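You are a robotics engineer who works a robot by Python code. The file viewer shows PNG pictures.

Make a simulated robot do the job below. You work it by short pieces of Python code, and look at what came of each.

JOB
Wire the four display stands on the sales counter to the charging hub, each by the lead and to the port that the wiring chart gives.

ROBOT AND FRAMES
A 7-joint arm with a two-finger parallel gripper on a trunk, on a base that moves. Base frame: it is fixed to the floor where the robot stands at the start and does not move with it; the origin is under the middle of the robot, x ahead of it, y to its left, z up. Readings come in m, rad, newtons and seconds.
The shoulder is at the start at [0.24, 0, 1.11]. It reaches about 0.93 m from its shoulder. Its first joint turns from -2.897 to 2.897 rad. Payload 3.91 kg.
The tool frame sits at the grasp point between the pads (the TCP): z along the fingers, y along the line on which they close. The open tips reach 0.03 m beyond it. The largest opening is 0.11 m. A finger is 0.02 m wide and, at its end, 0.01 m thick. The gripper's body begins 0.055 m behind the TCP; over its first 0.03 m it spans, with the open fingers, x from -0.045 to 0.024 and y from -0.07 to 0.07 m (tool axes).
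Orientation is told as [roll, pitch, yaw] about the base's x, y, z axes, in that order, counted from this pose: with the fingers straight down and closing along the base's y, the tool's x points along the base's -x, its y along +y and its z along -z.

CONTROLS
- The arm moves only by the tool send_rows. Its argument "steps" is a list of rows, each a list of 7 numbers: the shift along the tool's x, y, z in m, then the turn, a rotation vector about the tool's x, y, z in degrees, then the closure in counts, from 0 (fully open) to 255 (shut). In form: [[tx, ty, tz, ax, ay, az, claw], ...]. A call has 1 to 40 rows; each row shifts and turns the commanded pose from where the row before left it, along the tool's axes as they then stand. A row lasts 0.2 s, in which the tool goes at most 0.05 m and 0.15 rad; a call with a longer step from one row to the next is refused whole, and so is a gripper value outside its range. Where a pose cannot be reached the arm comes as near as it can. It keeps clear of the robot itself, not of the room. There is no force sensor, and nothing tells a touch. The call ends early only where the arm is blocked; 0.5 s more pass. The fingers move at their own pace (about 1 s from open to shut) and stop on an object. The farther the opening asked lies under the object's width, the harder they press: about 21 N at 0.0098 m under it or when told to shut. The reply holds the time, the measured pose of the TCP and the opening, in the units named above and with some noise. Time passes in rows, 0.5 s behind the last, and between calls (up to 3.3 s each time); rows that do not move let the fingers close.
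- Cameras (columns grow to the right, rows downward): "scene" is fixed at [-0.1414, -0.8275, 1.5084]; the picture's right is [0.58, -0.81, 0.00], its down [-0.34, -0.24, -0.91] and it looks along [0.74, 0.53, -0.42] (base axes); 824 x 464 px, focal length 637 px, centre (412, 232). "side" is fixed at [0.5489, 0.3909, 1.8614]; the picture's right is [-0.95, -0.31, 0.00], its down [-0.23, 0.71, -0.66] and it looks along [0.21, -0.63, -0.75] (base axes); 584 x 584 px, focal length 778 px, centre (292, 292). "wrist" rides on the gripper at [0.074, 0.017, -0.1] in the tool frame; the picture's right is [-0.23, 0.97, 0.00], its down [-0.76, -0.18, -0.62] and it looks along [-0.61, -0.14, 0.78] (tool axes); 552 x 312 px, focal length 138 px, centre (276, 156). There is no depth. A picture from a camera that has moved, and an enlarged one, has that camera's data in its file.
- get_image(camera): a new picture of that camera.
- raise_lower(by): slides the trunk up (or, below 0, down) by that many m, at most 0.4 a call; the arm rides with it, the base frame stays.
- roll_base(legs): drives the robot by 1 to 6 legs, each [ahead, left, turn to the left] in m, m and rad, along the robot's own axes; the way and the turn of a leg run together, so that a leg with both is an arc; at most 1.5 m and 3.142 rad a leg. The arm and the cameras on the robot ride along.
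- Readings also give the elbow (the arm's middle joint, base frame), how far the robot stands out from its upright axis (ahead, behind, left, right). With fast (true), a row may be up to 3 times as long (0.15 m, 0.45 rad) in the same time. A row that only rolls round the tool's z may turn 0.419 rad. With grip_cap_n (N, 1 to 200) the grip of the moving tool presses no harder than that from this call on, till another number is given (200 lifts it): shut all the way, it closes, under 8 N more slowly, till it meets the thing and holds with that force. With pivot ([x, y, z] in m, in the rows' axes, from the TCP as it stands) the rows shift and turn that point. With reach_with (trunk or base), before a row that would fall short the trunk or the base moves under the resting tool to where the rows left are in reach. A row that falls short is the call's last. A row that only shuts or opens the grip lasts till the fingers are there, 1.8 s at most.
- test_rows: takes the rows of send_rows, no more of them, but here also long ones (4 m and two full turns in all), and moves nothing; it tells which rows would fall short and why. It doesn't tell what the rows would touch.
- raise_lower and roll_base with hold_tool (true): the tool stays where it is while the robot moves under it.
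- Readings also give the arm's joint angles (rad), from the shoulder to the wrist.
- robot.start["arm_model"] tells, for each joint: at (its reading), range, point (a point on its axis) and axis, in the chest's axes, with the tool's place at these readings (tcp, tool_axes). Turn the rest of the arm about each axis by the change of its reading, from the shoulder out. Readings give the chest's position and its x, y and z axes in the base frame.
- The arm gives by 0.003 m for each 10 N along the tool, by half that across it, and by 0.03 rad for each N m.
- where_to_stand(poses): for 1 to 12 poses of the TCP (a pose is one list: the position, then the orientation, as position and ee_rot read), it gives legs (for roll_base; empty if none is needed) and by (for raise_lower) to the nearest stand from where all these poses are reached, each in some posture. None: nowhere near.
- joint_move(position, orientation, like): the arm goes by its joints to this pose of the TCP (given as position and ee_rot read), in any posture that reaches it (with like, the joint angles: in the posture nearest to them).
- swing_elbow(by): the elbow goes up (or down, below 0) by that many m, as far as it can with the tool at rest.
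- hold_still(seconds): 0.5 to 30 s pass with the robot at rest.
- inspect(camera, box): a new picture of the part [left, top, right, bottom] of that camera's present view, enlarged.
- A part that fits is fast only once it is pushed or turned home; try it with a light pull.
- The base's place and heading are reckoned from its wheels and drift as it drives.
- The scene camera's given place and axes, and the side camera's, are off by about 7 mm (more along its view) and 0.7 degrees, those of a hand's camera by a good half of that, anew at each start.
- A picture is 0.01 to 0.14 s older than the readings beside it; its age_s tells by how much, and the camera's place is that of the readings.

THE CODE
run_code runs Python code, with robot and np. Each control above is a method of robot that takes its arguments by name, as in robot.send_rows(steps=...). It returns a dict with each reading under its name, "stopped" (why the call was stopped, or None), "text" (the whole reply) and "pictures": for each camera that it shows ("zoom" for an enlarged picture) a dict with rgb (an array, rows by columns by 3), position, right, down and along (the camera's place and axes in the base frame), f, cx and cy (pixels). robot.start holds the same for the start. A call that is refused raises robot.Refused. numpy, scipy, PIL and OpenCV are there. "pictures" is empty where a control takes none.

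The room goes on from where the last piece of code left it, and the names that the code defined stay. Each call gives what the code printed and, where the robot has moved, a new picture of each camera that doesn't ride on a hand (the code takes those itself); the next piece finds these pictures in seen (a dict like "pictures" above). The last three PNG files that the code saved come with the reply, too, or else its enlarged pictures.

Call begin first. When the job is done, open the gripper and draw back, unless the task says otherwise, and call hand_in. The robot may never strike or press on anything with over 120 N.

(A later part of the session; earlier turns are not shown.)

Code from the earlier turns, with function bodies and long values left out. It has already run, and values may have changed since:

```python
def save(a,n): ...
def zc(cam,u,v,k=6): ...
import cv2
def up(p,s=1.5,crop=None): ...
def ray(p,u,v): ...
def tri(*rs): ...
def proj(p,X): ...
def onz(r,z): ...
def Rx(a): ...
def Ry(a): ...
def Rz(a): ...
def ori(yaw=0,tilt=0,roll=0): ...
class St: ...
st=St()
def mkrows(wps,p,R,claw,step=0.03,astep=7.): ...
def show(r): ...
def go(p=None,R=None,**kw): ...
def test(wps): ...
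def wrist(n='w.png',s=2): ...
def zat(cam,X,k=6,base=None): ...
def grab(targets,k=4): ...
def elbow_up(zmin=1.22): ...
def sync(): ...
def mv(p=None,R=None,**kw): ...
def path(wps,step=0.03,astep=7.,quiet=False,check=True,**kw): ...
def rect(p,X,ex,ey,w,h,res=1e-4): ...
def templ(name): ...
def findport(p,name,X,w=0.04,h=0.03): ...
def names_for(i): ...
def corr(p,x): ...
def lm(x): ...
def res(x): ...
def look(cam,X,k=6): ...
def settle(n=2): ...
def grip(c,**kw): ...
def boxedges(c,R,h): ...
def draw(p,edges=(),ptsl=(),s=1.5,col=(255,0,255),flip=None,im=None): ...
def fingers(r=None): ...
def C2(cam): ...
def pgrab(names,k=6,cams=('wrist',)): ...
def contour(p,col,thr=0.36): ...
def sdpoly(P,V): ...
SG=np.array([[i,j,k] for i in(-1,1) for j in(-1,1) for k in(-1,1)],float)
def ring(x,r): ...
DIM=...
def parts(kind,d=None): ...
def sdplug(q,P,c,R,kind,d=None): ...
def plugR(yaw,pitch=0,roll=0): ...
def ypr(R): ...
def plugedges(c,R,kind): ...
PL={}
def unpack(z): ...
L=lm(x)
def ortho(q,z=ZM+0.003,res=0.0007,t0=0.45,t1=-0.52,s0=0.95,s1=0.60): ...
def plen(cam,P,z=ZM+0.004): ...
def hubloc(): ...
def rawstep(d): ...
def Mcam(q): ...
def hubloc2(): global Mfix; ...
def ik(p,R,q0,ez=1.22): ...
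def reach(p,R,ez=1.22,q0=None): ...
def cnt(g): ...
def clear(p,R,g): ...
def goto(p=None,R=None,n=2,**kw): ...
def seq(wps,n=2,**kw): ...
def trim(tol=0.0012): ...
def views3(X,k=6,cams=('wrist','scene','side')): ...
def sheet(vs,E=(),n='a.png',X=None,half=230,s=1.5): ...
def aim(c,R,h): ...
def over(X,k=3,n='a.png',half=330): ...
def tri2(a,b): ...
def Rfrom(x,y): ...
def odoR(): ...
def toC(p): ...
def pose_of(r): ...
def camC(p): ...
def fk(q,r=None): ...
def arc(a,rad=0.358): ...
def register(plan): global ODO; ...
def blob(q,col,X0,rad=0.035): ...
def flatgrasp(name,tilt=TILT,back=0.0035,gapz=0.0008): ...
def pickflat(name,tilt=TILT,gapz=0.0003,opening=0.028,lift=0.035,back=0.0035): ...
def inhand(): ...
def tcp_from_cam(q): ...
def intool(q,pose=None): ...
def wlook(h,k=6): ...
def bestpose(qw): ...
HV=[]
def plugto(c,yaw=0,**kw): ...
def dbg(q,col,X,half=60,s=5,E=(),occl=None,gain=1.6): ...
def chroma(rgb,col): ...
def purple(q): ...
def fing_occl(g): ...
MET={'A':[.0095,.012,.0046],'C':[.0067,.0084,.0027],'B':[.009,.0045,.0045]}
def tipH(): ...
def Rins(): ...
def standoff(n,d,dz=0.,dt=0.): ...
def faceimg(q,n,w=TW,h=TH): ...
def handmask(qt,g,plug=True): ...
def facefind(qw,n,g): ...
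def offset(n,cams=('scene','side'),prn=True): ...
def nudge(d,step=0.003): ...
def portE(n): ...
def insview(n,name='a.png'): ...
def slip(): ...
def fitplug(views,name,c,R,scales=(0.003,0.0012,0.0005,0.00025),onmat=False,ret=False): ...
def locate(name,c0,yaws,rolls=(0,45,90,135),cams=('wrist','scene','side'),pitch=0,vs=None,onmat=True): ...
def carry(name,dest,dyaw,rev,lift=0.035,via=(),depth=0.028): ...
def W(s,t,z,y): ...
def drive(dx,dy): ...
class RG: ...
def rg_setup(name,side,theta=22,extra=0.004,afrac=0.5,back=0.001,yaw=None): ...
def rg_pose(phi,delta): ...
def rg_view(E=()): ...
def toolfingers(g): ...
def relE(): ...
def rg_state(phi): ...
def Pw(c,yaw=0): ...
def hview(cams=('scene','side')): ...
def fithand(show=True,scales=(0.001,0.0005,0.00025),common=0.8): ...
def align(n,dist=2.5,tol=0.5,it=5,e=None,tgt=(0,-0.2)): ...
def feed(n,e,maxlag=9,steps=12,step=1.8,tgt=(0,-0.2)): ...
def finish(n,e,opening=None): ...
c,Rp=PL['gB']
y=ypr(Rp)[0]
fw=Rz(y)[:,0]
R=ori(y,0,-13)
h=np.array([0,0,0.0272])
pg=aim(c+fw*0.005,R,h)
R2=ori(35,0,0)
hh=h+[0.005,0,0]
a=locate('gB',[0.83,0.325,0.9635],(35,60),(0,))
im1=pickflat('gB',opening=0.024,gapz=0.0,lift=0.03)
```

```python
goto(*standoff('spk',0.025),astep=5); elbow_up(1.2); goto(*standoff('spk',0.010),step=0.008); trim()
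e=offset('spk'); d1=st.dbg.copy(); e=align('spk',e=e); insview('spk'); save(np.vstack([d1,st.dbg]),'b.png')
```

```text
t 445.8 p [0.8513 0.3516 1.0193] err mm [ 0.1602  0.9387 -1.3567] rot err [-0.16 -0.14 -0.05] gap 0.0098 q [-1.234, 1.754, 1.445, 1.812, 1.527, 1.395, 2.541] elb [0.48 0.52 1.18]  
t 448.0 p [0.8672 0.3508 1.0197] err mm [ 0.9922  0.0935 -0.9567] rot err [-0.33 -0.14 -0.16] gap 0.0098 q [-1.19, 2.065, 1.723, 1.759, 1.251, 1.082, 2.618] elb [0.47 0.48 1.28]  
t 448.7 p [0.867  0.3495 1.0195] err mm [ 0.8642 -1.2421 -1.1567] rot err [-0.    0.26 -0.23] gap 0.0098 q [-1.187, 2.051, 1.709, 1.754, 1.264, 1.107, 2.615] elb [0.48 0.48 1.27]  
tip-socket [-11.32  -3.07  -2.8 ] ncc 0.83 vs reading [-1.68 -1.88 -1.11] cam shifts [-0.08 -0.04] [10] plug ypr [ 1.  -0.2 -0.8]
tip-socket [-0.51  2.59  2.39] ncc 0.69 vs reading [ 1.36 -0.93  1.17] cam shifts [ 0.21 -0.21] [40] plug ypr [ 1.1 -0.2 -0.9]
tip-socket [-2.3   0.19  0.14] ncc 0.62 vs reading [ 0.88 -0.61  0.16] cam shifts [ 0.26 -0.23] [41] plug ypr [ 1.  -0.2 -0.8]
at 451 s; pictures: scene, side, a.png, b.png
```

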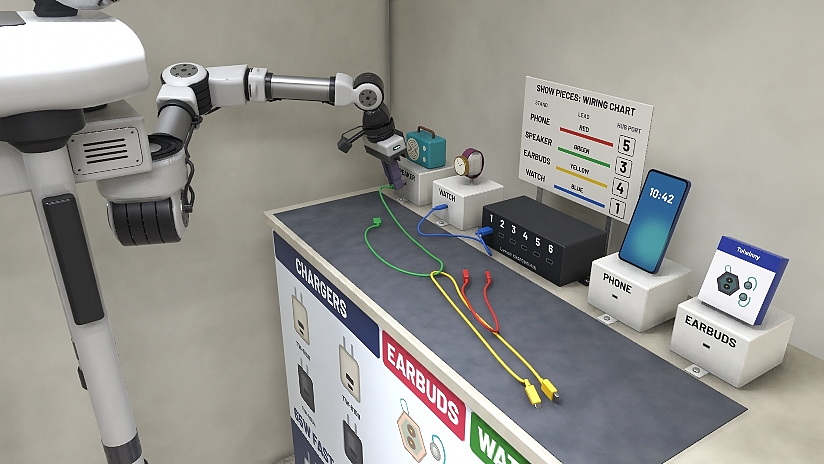

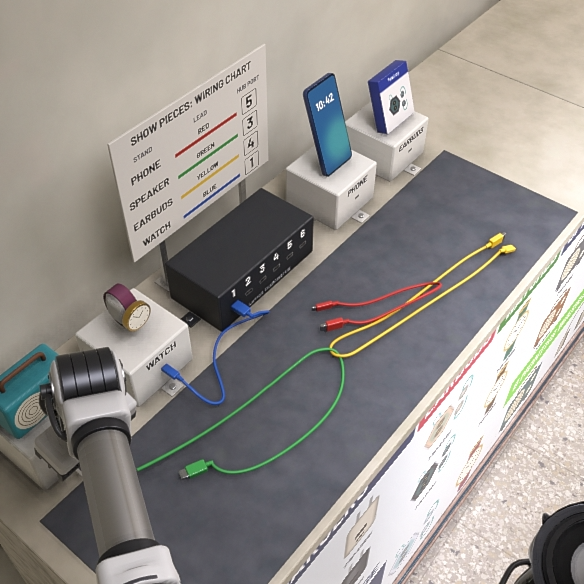

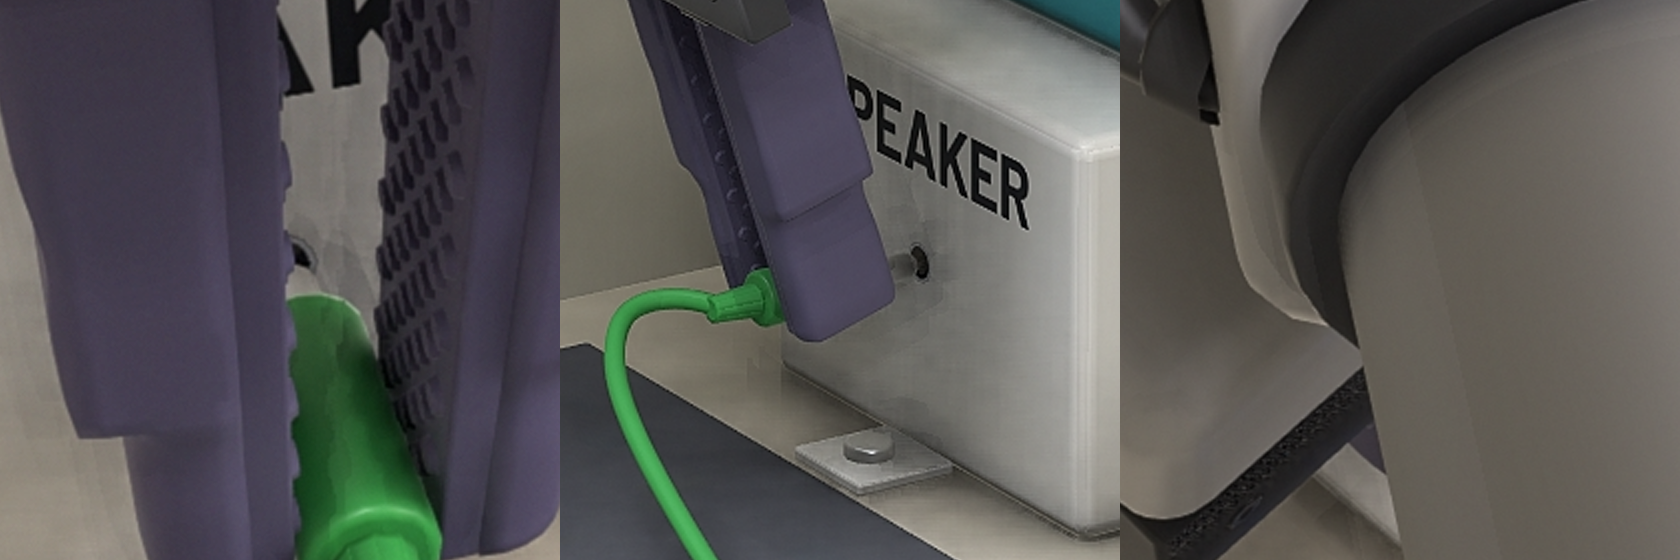

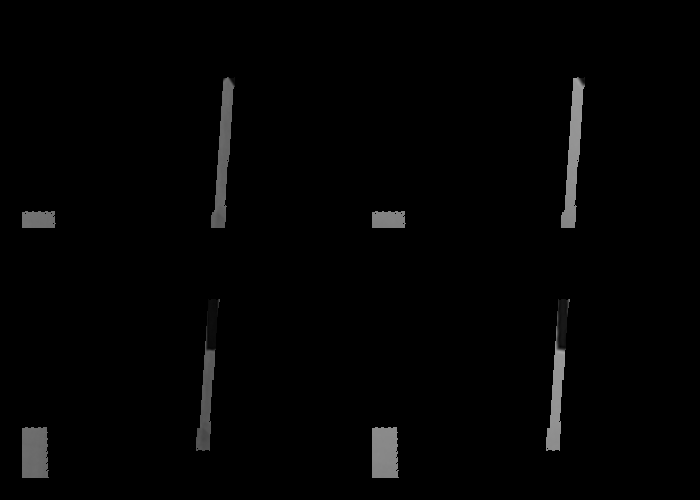

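```python
def handmask(qt,g,plug=True):
    H_,W_=qt['rgb'].shape[:2]; m=np.zeros((H_,W_),np.uint8)
    def add(V):
        V=V[(V-qt['position'])@qt['along']>0.005]; cv2.fillConvexPoly(m,cv2.convexHull(np.round(np.clip(proj(qt,V),-5000,5000)).astype(np.int32)),255)
    for sg in(-1,1):
        add(np.array([0,sg*(g/2+0.0058),-0.0125])+SG*[0.010,0.0059,0.0435])
        add(np.array([0,sg*(g/2+0.011),-0.01])+SG*[0.012,0.007,0.021]); add(np.array([0,sg*(g/2+0.014),-0.04])+SG*[0.013,0.010,0.018])
    add(np.array([0,0,-0.07])+SG*[0.022,0.062,0.016])
    k=st.name[1]
    if k=='B':
        add(st.h+np.vstack([ring(-0.0135,0.006),ring(0.0135,0.006)])@st.hR.T); add(st.h+np.vstack([ring(0.013,0.0027),ring(0.0135+MET[k][0],0.0025)])@st.hR.T)
    else:
        add(st.h+(SG*(DIM[k][:3]/2+0.0002))@st.hR.T); add(st.h+(SG*(np.array(MET[k])/2+0.0002)+[0.013+MET[k][0]/2,0,0])@st.hR.T)
    return m
e=offset('spk'); save(cv2.resize(st.dbg,None,fx=2,fy=2),'b.png')
q=intool(st.qw); m=handmask(q,st.last['finger_gap']); a=np.clip(q['rgb']*1.5,0,255).astype(np.uint8); a=cv2.resize(a,None,fx=2.5,fy=2.5,interpolation=cv2.INTER_CUBIC)
cs,_=cv2.findContours(cv2.resize(m,None,fx=2.5,fy=2.5,interpolation=cv2.INTER_NEAREST),cv2.RETR_LIST,cv2.CHAIN_APPROX_NONE); cv2.drawContours(a,cs,-1,(255,255,0),1); save(a[::-1,::-1],'a.png')
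```

```text
tip-socket [-2.35  0.23  0.09] ncc 0.96 vs reading [ 0.84 -0.57  0.11] cam shifts [ 0.27 -0.25] [41] plug ypr [ 1.  -0.2 -0.8]
at 451 s; pictures: b.png, a.png
```

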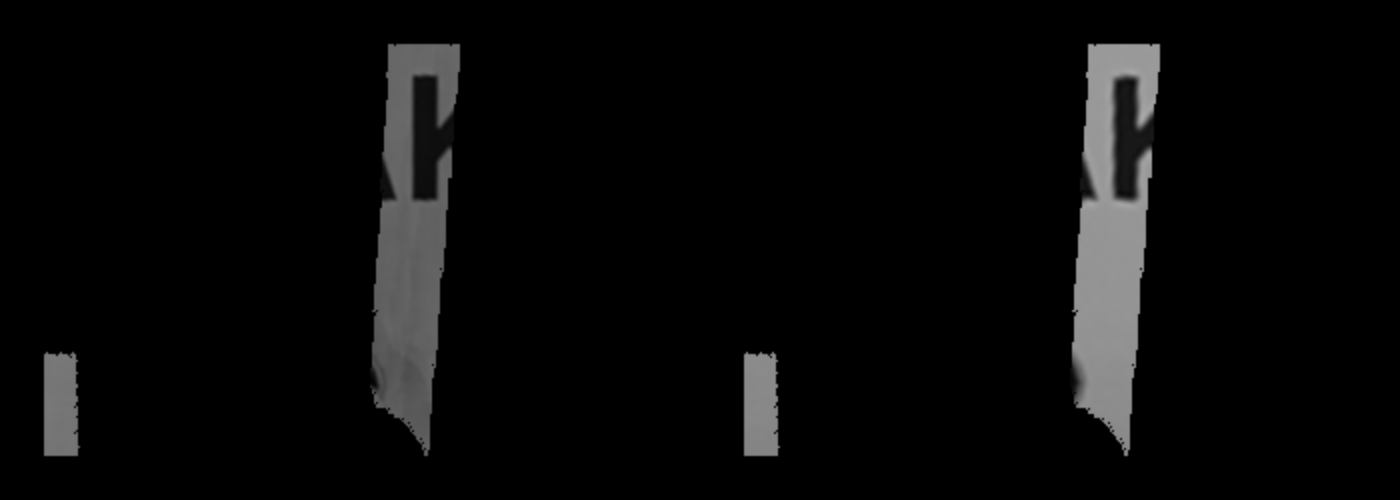

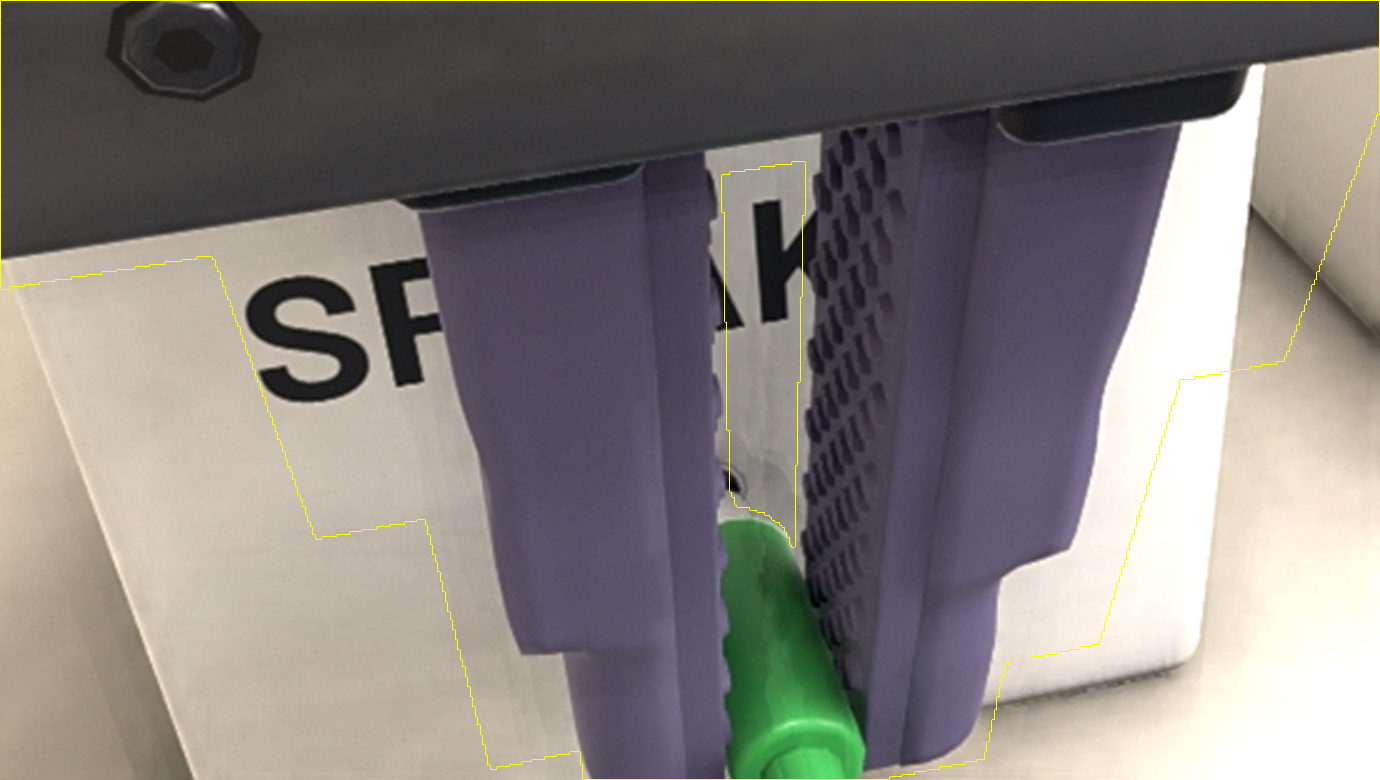

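```python
def tipcheck(n,name='a.png'):
    p,R=st.true; k=st.name[1]; ims=[]
    for cam in('wrist','scene'):
        if cam=='wrist': q=intool(wlook(tipH(),6)); f=lambda V:V; fw=lambda X:(X-p)@R
        else: q=look(cam,L[n]); f=lambda V:p+V@R.T; fw=lambda X:X
        if k=='B':
            E=[]
            for x_,r_ in((0.013,0.0055),(0.013,0.0022),(0.013+MET[k][0]-0.0015,0.0022),(0.013+MET[k][0],0.001)):
                V=f(st.h+ring(x_,r_)@st.hR.T); E+=[(V[i],V[(i+1)%16]) for i in range(16)]
        else: E=[(f(a),f(b)) for a,b in boxedges(st.h+st.hR[:,0]*(0.013+MET[k][0]/2),st.hR,np.array(MET[k])/2)]
        o=dict(q); g=q['rgb'].astype(np.float32); o['rgb']=(255*(g/255)**0.65).astype(np.uint8); X=f(tipH())
        ims.append(sheet([o],(),None,X=X,half=200,s=4 if cam=='wrist' else 6)); ims.append(sheet([o],E,None,X=X,half=200,s=4 if cam=='wrist' else 6))
    save(np.hstack(ims),name)
tipcheck('spk')
```

```text
at 451 s; pictures: a.png
```

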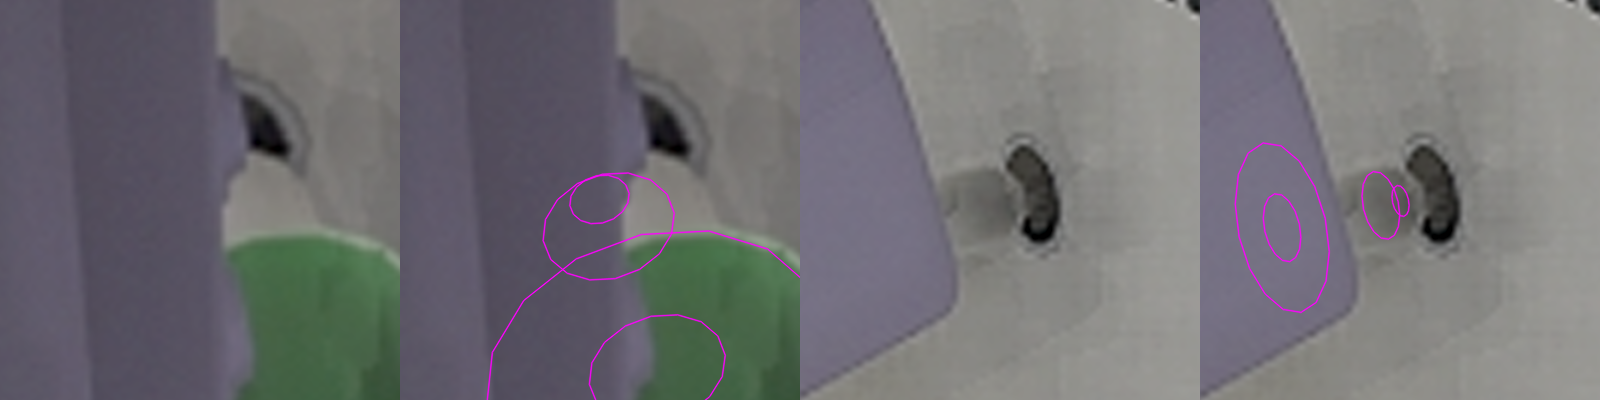

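```python
MET['B']=[.0097,.0055,.0055]
e=offset('spk'); e=feed('spk',e); insview('spk')
```

```text
tip-socket [-1.59  0.23  0.05] ncc 0.95 vs reading [ 0.9  -0.58  0.07] cam shifts [ 0.29 -0.26] [42] plug ypr [ 1.  -0.2 -0.8]
aim 0.2 slip 0.06 tip-socket [-0.34  0.51  0.01] ncc 0.95 vs reading [ 1.19 -1.23  0.  ] cam shifts [ 0.28 -0.15] [41] plug ypr [ 1.1 -0.3 -0.8]
aim 2.0 slip 0.07 tip-socket [0.76 0.87 0.13] ncc 0.93 vs reading [ 1.1  -1.31 -0.55] cam shifts [ 0.28 -0.08] [40] plug ypr [ 1.  -0.4 -0.8]
aim 3.8 slip 0.07 tip-socket [ 2.07  0.84 -0.05] ncc 0.93 vs reading [ 0.82 -0.26 -0.11] cam shifts [ 0.25 -0.18] [44] plug ypr [ 1.  -0.5 -1. ]
aim 5.6 slip 0.05 tip-socket [ 3.32  0.77 -0.02] ncc 0.95 vs reading [ 0.99 -0.57  0.07] cam shifts [ 0.28 -0.21] [43] plug ypr [ 1.  -0.5 -1. ]
aim 7.4 slip 0.06 tip-socket [ 4.31  0.75 -0.1 ] ncc 0.95 vs reading [ 1.   -0.73  0.25] cam shifts [ 0.25 -0.19] [43] plug ypr [ 1.1 -0.8 -0.9]
aim 9.2 slip 0.06 tip-socket [ 5.47  0.69 -0.22] ncc 0.95 vs reading [ 0.6  -0.14  0.78] cam shifts [ 0.18 -0.27] [45] plug ypr [ 1.  -1.  -0.9]
aim 11.0 slip 0.06 tip-socket [ 7.66  0.73 -0.17] ncc 0.95 vs reading [ 0.89 -0.52  1.2 ] cam shifts [ 0.15 -0.23] [40] plug ypr [ 1.1 -1.  -0.8]
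aim 12.8 slip 0.07 tip-socket [ 9.31  0.76 -0.21] ncc 0.94 vs reading [ 1.45 -0.41  0.95] cam shifts [ 0.29 -0.27] [39] plug ypr [ 1.1 -1.1 -0.9]
home
at 458 s; pictures: scene, side, a.png
```

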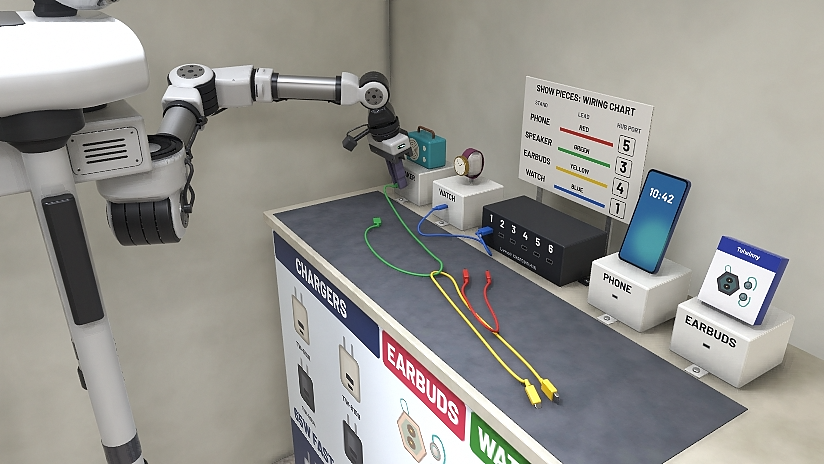

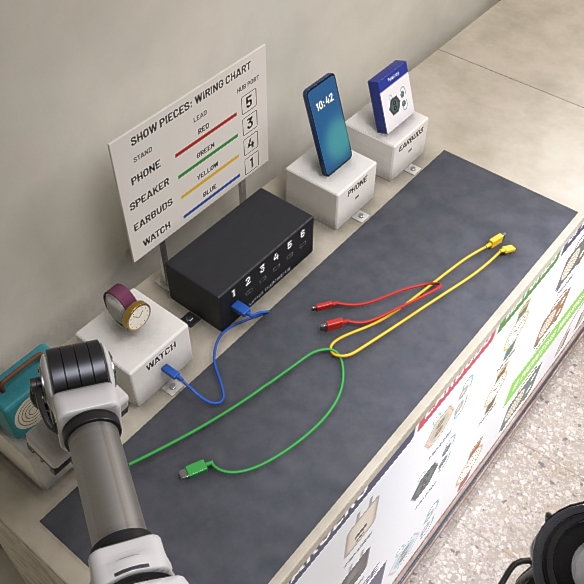

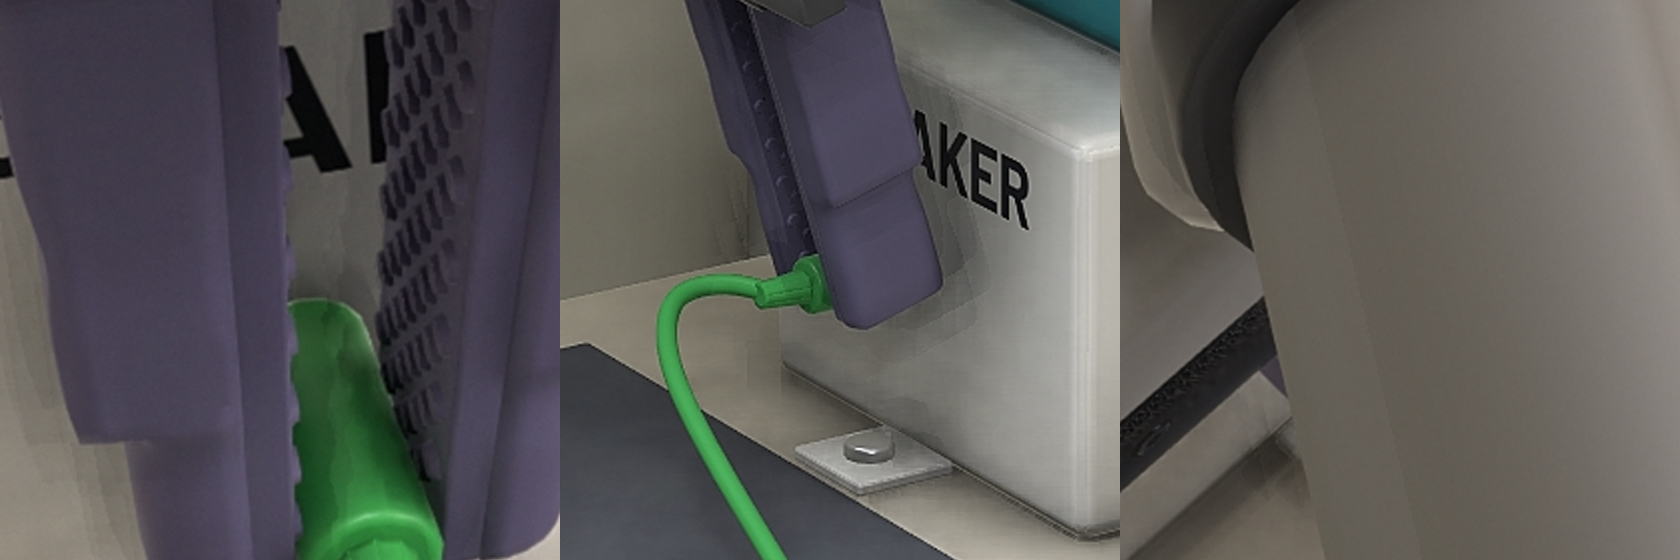

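```python
nudge([1.5,0,0],0.001); st.cum+=1.5; e=offset('spk')
finish('spk',e,opening=0.02)
goto([0.80,0.27,1.07],ori(40,15)); elbow_up(1.2); grip(cnt(0.045))
im=sheet([look(c,L['spk']) for c in('scene','side')],(),None,X=L['spk']-[0.015,0,0],half=200,s=2)
c0=tri2((376,221),(196,467))[0]; print(c0)
goto([c0[0]-0.003,c0[1]-0.008,1.03],ori(60,15))
a=locate('gA',[c0[0],c0[1],0.9625],(60,),(0,)); save(a,'a.png'); save(im,'b.png')
```

```text
tip-socket [ 9.61  0.73 -0.2 ] ncc 0.92 vs reading [ 1.27 -0.63  1.21] cam shifts [ 0.26 -0.3 ] [42] plug ypr [ 1.  -1.2 -1. ]
aim 14.6 slip 0.06 tip-socket [ 9.62  0.75 -0.16] ncc 0.94 vs reading [ 1.27 -0.64  1.26] cam shifts [ 0.24 -0.29] [40] plug ypr [ 1.  -1.1 -1. ]
aim 11.6 slip 0.07 tip-socket [ 9.82  0.69 -0.08] ncc 0.93 vs reading [ 0.78 -0.49  0.89] cam shifts [ 0.14 -0.18] [41] plug ypr [ 1.2 -0.8 -0.8]
aim 7.6 slip 0.06 tip-socket [ 9.86  0.64 -0.05] ncc 0.94 vs reading [ 0.67 -0.24  1.19] cam shifts [ 0.09 -0.19] [41] plug ypr [ 1.3 -0.  -0.7]
aim 9.6 slip 0.06 tip-socket [ 9.94  0.65 -0.18] ncc 0.94 vs reading [ 0.83 -0.86  1.39] cam shifts [ 0.13 -0.24] [40] plug ypr [ 1.1 -0.3 -0.8]
gap 0.0196
t 465.1 p [0.872  0.3522 1.0509] err mm [-0.3704  0.3317  0.7643] rot err [ 0.11  0.32 -0.14] gap 0.0196 q [-1.185, 1.887, 1.499, 1.703, 1.4, 1.344, 2.599] elb [0.48 0.5  1.22]  
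t 466.9 p [0.7998 0.2697 1.0703] err mm [-0.1675 -0.2519  0.3   ] rot err [0.1  0.22 0.17] gap 0.0196 q [-1.117, 1.911, 1.375, 1.951, 1.445, 1.618, 1.587] elb [0.51 0.49 1.24]  
gap 0.0449
[0.779  0.264  0.9659]
t 469.0 p [0.7729 0.2578 1.0281] err mm [-3.0392  1.763  -1.9   ] rot err [ 0.3   0.15 -0.05] gap 0.0449 q [-1.093, 1.92, 1.464, 2.042, 1.452, 1.614, 1.148] elb [0.51 0.48 1.24]  
gA [0.7795 0.2636 0.9626] [64.8 -0.6 -1.1] [203, 89, 0] [-1.   1.1 -0.3 -0.   0.   0. ]
at 469 s; pictures: scene, side, a.png, b.png
```

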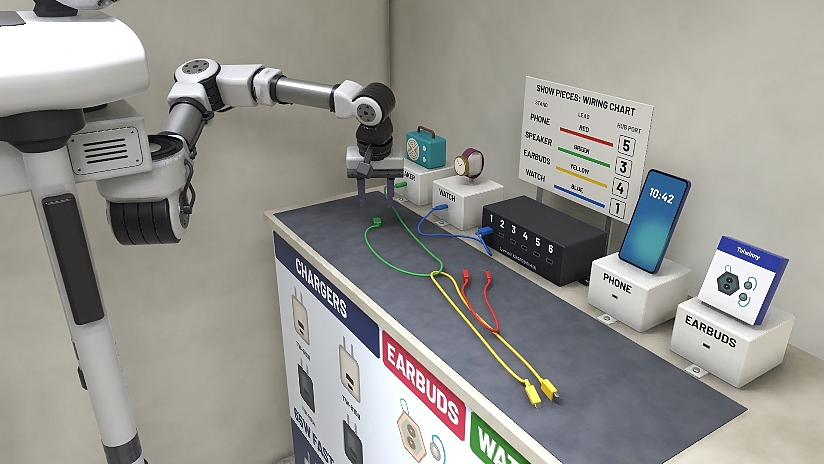

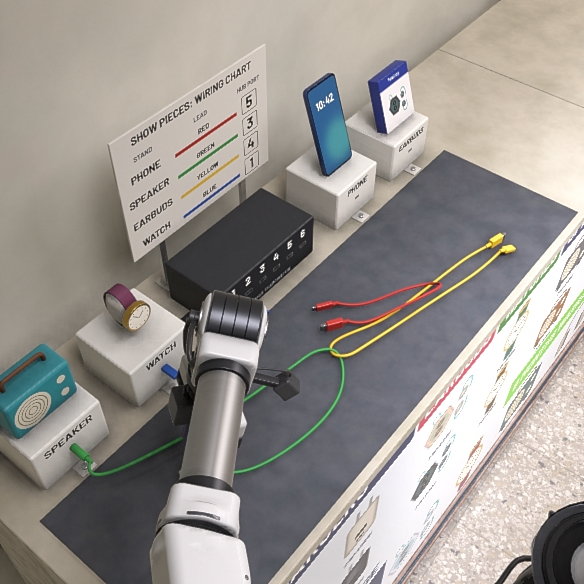

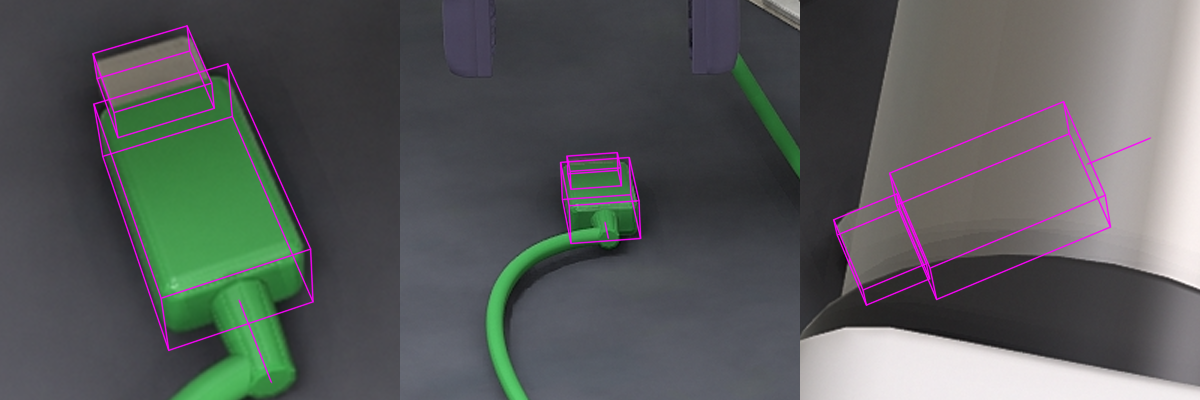

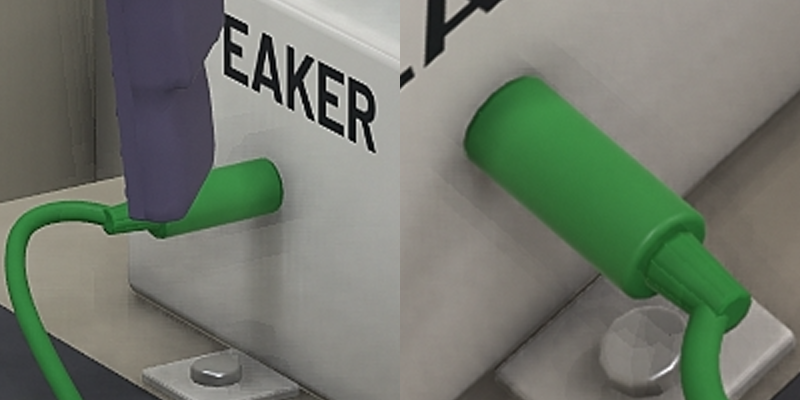

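```python
im1=pickflat('gA',opening=0.026,gapz=0.0,lift=0.035)
HV.clear(); hview()
plugto([0.77,0.20,1.02],10,astep=5); hview()
plugto([0.78,0.13,1.035],-30,astep=5); hview()
plugto([0.81,0.06,1.035],-35,astep=5); hview()
fithand(); over([0.80,0.05,0.98],2.5,'b.png')
```

```text
gap 0.0255
t 471.1 p [0.7747 0.256  0.9989] err mm [-1.4437 -0.4044 -2.666 ] rot err [0.18 0.1  0.02] gap 0.0255 q [-1.072, 1.895, 1.531, 2.049, 1.491, 1.592, 1.045] elb [0.52 0.48 1.23]  
t 471.8 p [0.7758 0.2565 1.0003] err mm [-0.3601  0.1207 -1.266 ] rot err [0.18 0.1  0.02] gap 0.0255 q [-1.07, 1.897, 1.529, 2.044, 1.487, 1.593, 1.051] elb [0.52 0.48 1.23]  
t 472.9 p [0.7768 0.2578 0.9904] err mm [0.6582 1.3709 0.834 ] rot err [ 0.24  0.07 -0.15] gap 0.0255 q [-1.068, 1.885, 1.55, 2.049, 1.508, 1.58, 1.045] elb [0.52 0.48 1.22]  
gap 0.015
t 475.2 p [0.7773 0.2556 1.0263] err mm [ 1.17   -0.7897  1.734 ] rot err [ 0.24  0.07 -0.15] gap 0.015 q [-1.07, 1.915, 1.475, 2.019, 1.449, 1.635, 1.07] elb [0.52 0.48 1.23]  
t 478.1 p [0.7627 0.201  1.0485] err mm [0.4947 2.3525 1.5331] rot err [-0.07  0.09  0.07] gap 0.015 q [-1.096, 1.834, 1.325, 2.14, 1.463, 1.546, 1.894] elb [0.51 0.49 1.21]  
t 480.2 p [0.7735 0.1353 1.0641] err mm [0.3259 1.2883 2.1331] rot err [-0.12  0.12 -0.23] gap 0.0151 q [-0.962, 1.763, 1.267, 2.061, 1.403, 1.525, 2.532] elb [0.55 0.47 1.19]  
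t 481.3 p [0.8026 0.0641 1.0647] err mm [-0.8811 -0.4678  2.7331] rot err [-0.06  0.1   0.03] gap 0.0151 q [-0.754, 1.784, 1.321, 1.923, 1.424, 1.504, 2.55] elb [0.61 0.41 1.19]  
h mm [ 0.15 -0.15 30.95] ypr [ 0.77 -0.59 -1.37] sd [0.14 0.06 0.27] true-reading [0.32 0.42 1.51] shifts [-0.4 -0.3 -0.  -0.  -0.1  0.   0.  -0.   0.1  1.  -0.  -0.   0.7  0.1 -0.4  0.1] [200, 221, 75, 0, 64, 0, 92, 0, 96, 9]
at 481 s; pictures: scene, side, a.png, b.png
```

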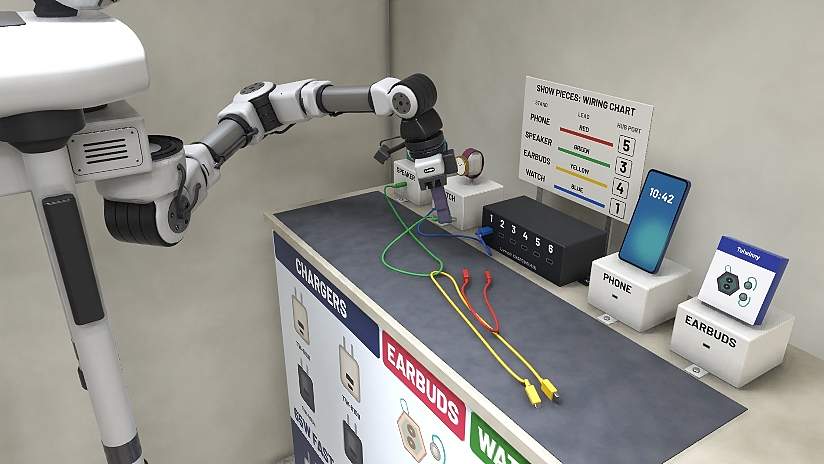

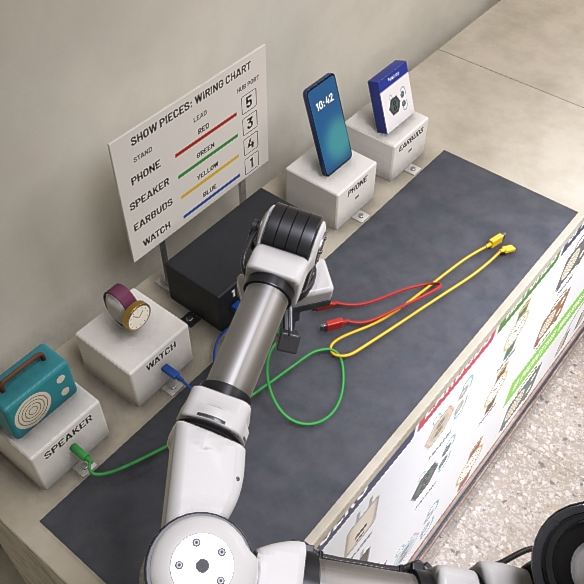

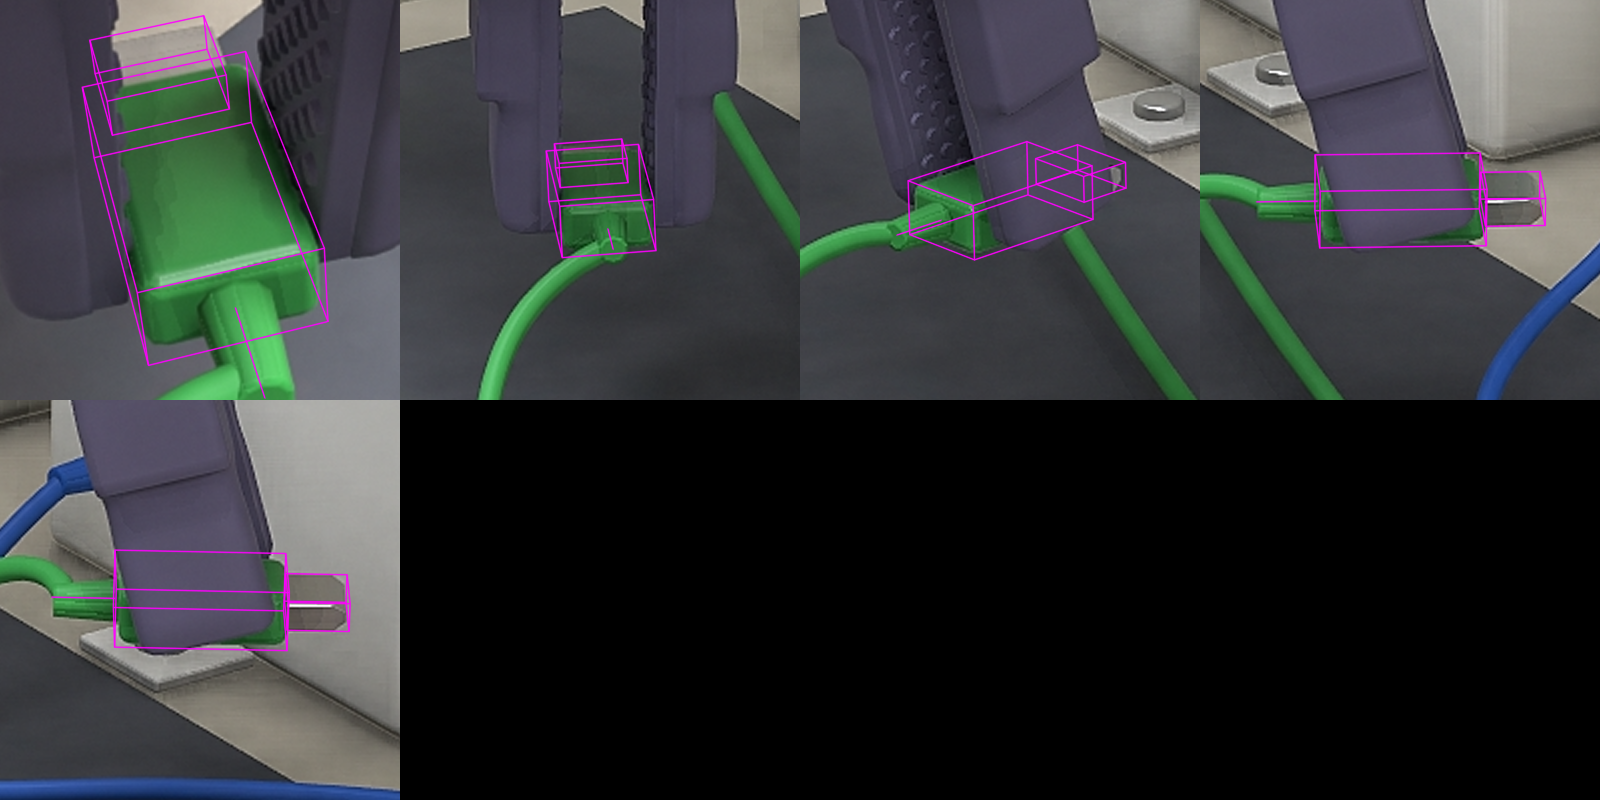

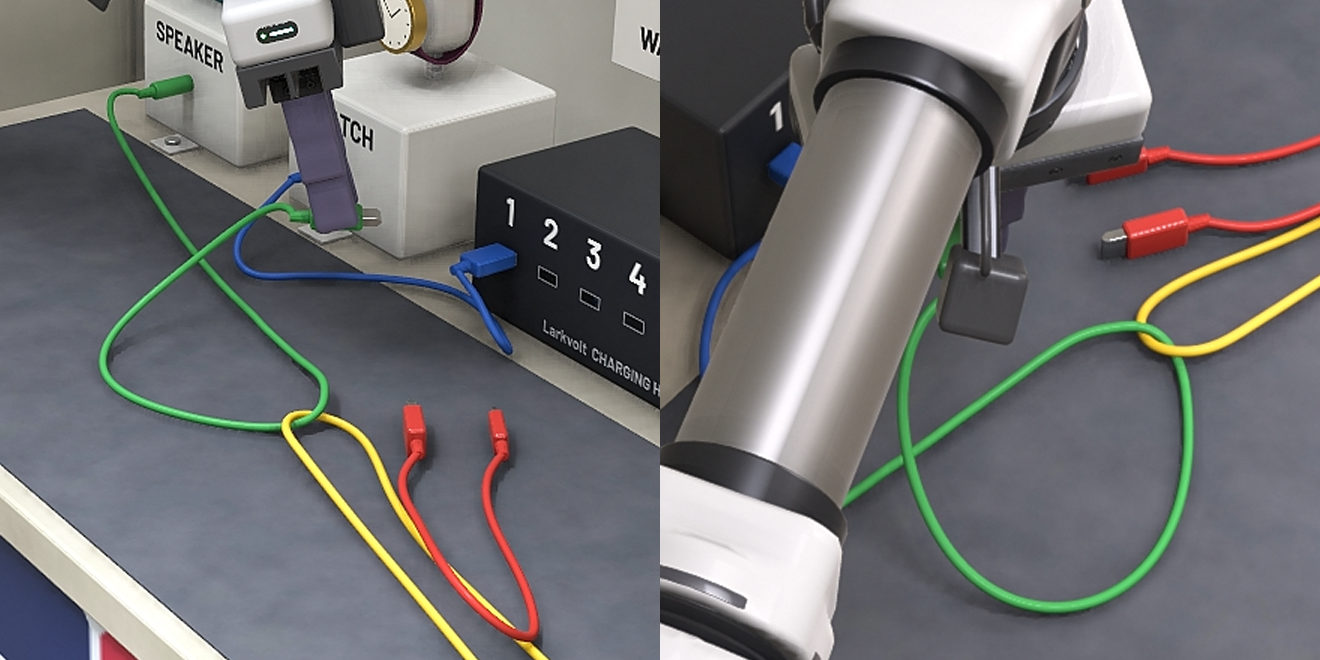

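```python
import inspect as _i
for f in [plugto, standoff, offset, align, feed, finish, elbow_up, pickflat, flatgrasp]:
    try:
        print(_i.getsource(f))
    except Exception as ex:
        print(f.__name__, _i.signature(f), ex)
print(st.name, st.p, ypr(st.R), st.h)
save(wrist(),'w.png')
```

```text
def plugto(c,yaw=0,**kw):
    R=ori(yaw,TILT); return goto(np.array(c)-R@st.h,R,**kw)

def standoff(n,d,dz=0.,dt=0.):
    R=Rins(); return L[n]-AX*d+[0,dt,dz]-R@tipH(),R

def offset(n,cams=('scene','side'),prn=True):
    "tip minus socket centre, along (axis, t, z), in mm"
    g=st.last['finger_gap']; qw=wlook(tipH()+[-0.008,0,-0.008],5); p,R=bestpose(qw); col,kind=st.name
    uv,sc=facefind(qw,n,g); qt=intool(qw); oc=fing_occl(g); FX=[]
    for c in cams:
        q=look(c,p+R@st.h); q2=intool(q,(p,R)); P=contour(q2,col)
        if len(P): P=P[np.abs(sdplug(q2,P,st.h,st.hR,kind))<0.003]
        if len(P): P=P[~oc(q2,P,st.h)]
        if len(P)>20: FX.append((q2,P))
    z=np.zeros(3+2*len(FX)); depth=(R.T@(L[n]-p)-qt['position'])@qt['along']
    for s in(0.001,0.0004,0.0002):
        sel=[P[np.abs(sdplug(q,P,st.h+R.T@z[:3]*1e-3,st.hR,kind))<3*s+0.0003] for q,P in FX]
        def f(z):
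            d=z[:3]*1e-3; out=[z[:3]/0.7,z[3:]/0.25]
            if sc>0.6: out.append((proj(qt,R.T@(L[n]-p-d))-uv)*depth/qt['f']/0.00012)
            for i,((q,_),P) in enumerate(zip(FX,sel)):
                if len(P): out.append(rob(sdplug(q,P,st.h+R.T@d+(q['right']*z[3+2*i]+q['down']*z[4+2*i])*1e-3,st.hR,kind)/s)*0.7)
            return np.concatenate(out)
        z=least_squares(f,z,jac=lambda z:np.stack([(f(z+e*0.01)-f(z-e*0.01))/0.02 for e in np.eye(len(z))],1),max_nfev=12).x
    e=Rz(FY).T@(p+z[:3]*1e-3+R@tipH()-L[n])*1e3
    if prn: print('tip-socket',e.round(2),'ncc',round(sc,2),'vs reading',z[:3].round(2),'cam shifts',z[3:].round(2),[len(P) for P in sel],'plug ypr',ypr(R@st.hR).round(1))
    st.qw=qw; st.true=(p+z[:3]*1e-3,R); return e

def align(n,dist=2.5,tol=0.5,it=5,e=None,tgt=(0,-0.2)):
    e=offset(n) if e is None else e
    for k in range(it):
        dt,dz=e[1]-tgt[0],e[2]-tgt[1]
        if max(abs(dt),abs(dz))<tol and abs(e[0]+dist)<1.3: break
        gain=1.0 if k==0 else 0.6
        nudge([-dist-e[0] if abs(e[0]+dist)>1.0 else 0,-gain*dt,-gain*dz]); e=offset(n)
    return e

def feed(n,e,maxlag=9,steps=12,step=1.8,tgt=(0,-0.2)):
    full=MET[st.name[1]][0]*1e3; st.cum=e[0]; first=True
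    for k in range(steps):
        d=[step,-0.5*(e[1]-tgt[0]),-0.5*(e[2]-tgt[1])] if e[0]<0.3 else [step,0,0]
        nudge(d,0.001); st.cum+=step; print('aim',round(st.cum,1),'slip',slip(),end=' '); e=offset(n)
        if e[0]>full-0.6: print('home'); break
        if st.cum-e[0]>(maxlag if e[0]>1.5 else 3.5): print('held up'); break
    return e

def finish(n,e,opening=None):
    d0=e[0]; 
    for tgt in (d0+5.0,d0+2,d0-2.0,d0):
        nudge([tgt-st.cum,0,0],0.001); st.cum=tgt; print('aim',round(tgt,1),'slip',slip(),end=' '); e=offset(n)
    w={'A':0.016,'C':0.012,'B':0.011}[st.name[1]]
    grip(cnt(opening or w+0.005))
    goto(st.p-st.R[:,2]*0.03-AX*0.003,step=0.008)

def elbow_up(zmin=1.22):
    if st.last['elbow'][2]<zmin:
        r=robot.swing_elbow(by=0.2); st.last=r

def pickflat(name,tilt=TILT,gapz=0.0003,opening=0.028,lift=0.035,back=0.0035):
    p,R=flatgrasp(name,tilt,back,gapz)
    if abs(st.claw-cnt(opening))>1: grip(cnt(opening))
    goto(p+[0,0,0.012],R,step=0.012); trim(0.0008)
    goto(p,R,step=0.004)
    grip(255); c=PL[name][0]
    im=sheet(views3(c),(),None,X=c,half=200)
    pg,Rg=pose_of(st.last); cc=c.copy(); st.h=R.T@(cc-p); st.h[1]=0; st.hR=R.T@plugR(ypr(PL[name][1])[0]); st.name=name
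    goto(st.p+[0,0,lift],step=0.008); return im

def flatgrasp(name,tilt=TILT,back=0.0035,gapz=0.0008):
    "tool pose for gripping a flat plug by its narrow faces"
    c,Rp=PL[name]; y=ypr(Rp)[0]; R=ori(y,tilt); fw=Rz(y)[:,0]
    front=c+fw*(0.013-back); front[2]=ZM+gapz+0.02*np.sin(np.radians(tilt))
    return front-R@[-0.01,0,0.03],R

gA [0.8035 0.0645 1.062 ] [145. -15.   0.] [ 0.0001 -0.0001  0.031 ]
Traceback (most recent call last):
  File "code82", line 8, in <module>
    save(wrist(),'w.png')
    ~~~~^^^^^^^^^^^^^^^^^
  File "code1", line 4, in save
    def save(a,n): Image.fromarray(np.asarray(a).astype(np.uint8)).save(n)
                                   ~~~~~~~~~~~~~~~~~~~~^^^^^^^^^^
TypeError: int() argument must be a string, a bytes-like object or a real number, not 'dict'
at 481 s; pictures: w.png
```

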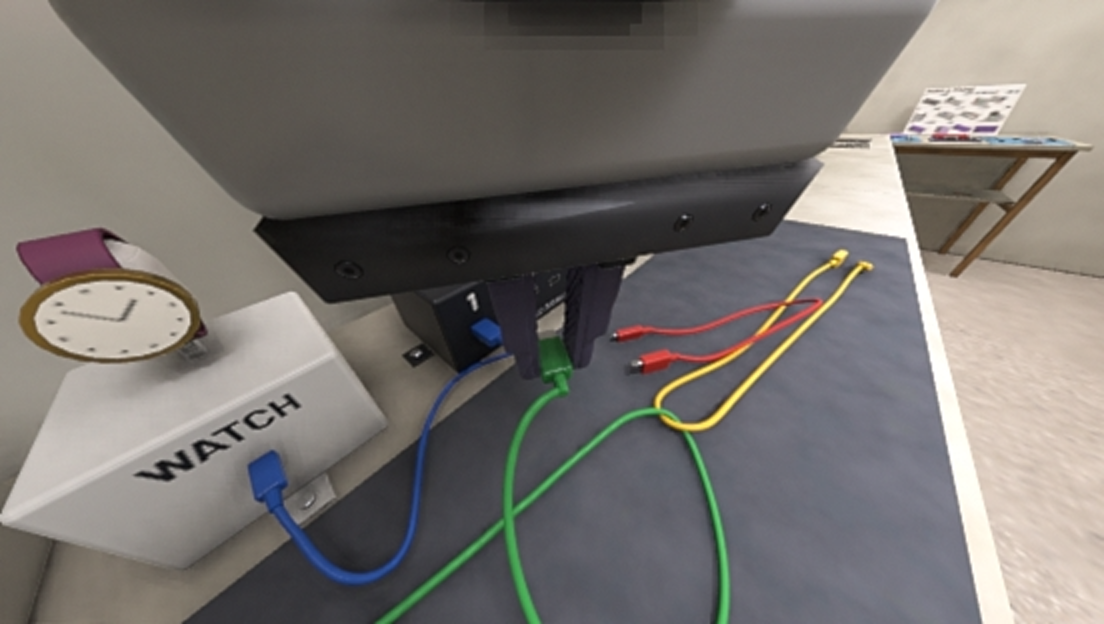

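```python
plugto([0.83,-0.017,1.01],0)
goto(*standoff('h3',0.025)); elbow_up(1.2)
print(st.last['elbow'], st.last['finger_gap'])
insview('h3')
```

```text
t 482.8 p [ 0.823  -0.0149  1.0419] err mm [0.8752 1.9712 1.9628] rot err [ 0.06 -0.01  0.02] gap 0.015 q [-0.471, 1.878, 1.485, 1.782, 1.506, 1.52, 1.822] elb [0.65 0.32 1.22]  
t 483.8 p [ 0.8556 -0.0171  1.0258] err mm [2.1406 0.4943 0.2068] rot err [ 0.06  0.   -0.21] gap 0.015 q [-0.433, 1.85, 1.532, 1.689, 1.55, 1.492, 1.878] elb [0.65 0.31 1.21]  
[0.7225, 0.0555, 1.2106] 0.015
at 484 s; pictures: scene, side, a.png
```

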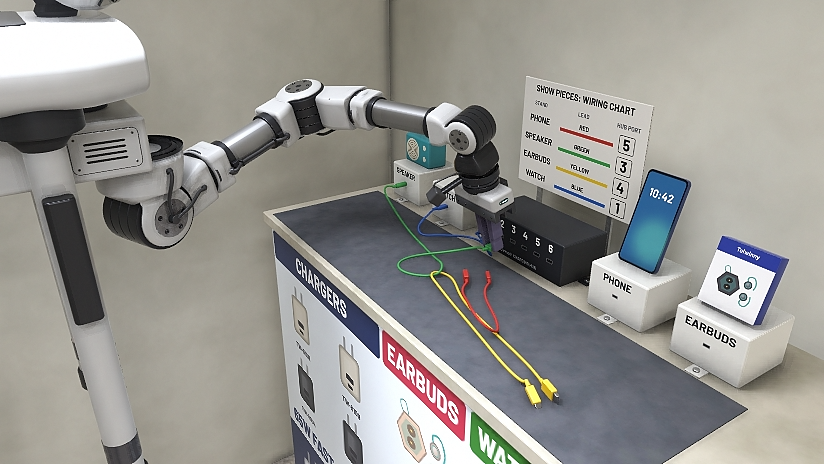

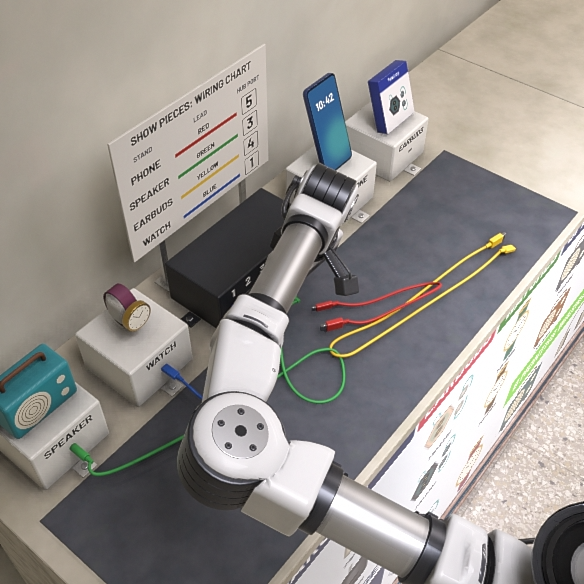

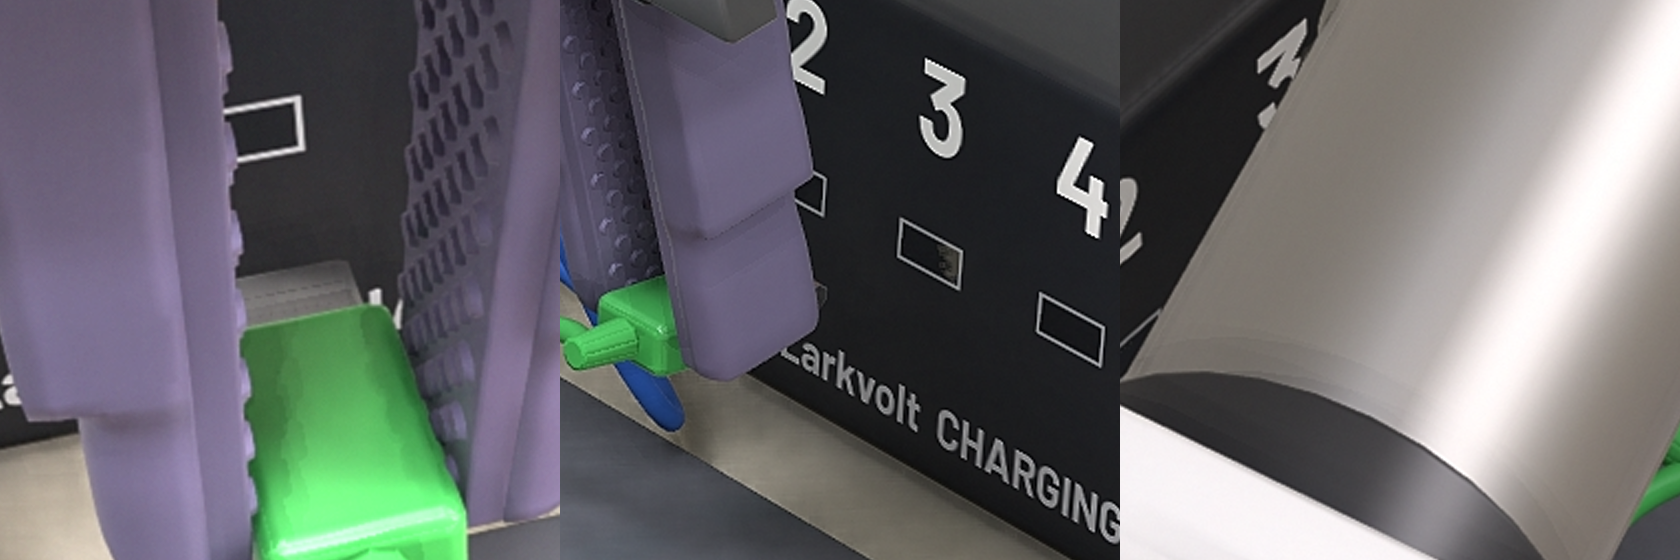

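```python
goto(*standoff('h3',0.012),step=0.008); trim(); e=offset('h3'); e=align('h3',e=e); insview('h3')
```

```text
t 484.7 p [ 0.8683 -0.0162  1.0248] err mm [ 1.855   1.3528 -0.7932] rot err [ 0.06  0.   -0.21] gap 0.015 q [-0.417, 1.845, 1.541, 1.644, 1.552, 1.491, 1.909] elb [0.66 0.31 1.21]  
t 485.4 p [ 0.866  -0.0176  1.0252] err mm [-0.4842 -0.0853 -0.3932] rot err [ 0.06  0.   -0.21] gap 0.015 q [-0.415, 1.847, 1.541, 1.646, 1.552, 1.491, 1.906] elb [0.66 0.31 1.21]  
tip-socket [-13.32  -1.31   0.72] ncc 0.93 vs reading [-0.82 -0.83  0.84] cam shifts [-0.11 -0.61 -0.31  0.06] [63, 35] plug ypr [ 0.9  0.  -1.3]
tip-socket [-2.94  0.03  1.66] ncc 0.96 vs reading [-1.27 -1.4   1.4 ] cam shifts [-0.31 -0.42 -0.3  -0.09] [68, 25] plug ypr [ 1.4 -0.  -1.3]
tip-socket [-2.96  0.04  0.55] ncc 0.95 vs reading [-0.53 -0.86  2.27] cam shifts [-0.3  -0.48 -0.31 -0.07] [64, 26] plug ypr [ 1.4 -0.  -1.3]
tip-socket [-2.94  0.06 -0.4 ] ncc 0.94 vs reading [-1.02 -0.24  1.31] cam shifts [-0.28 -0.45 -0.31 -0.07] [66, 26] plug ypr [ 1.4  0.  -1.3]
at 488 s; pictures: scene, side, a.png
```

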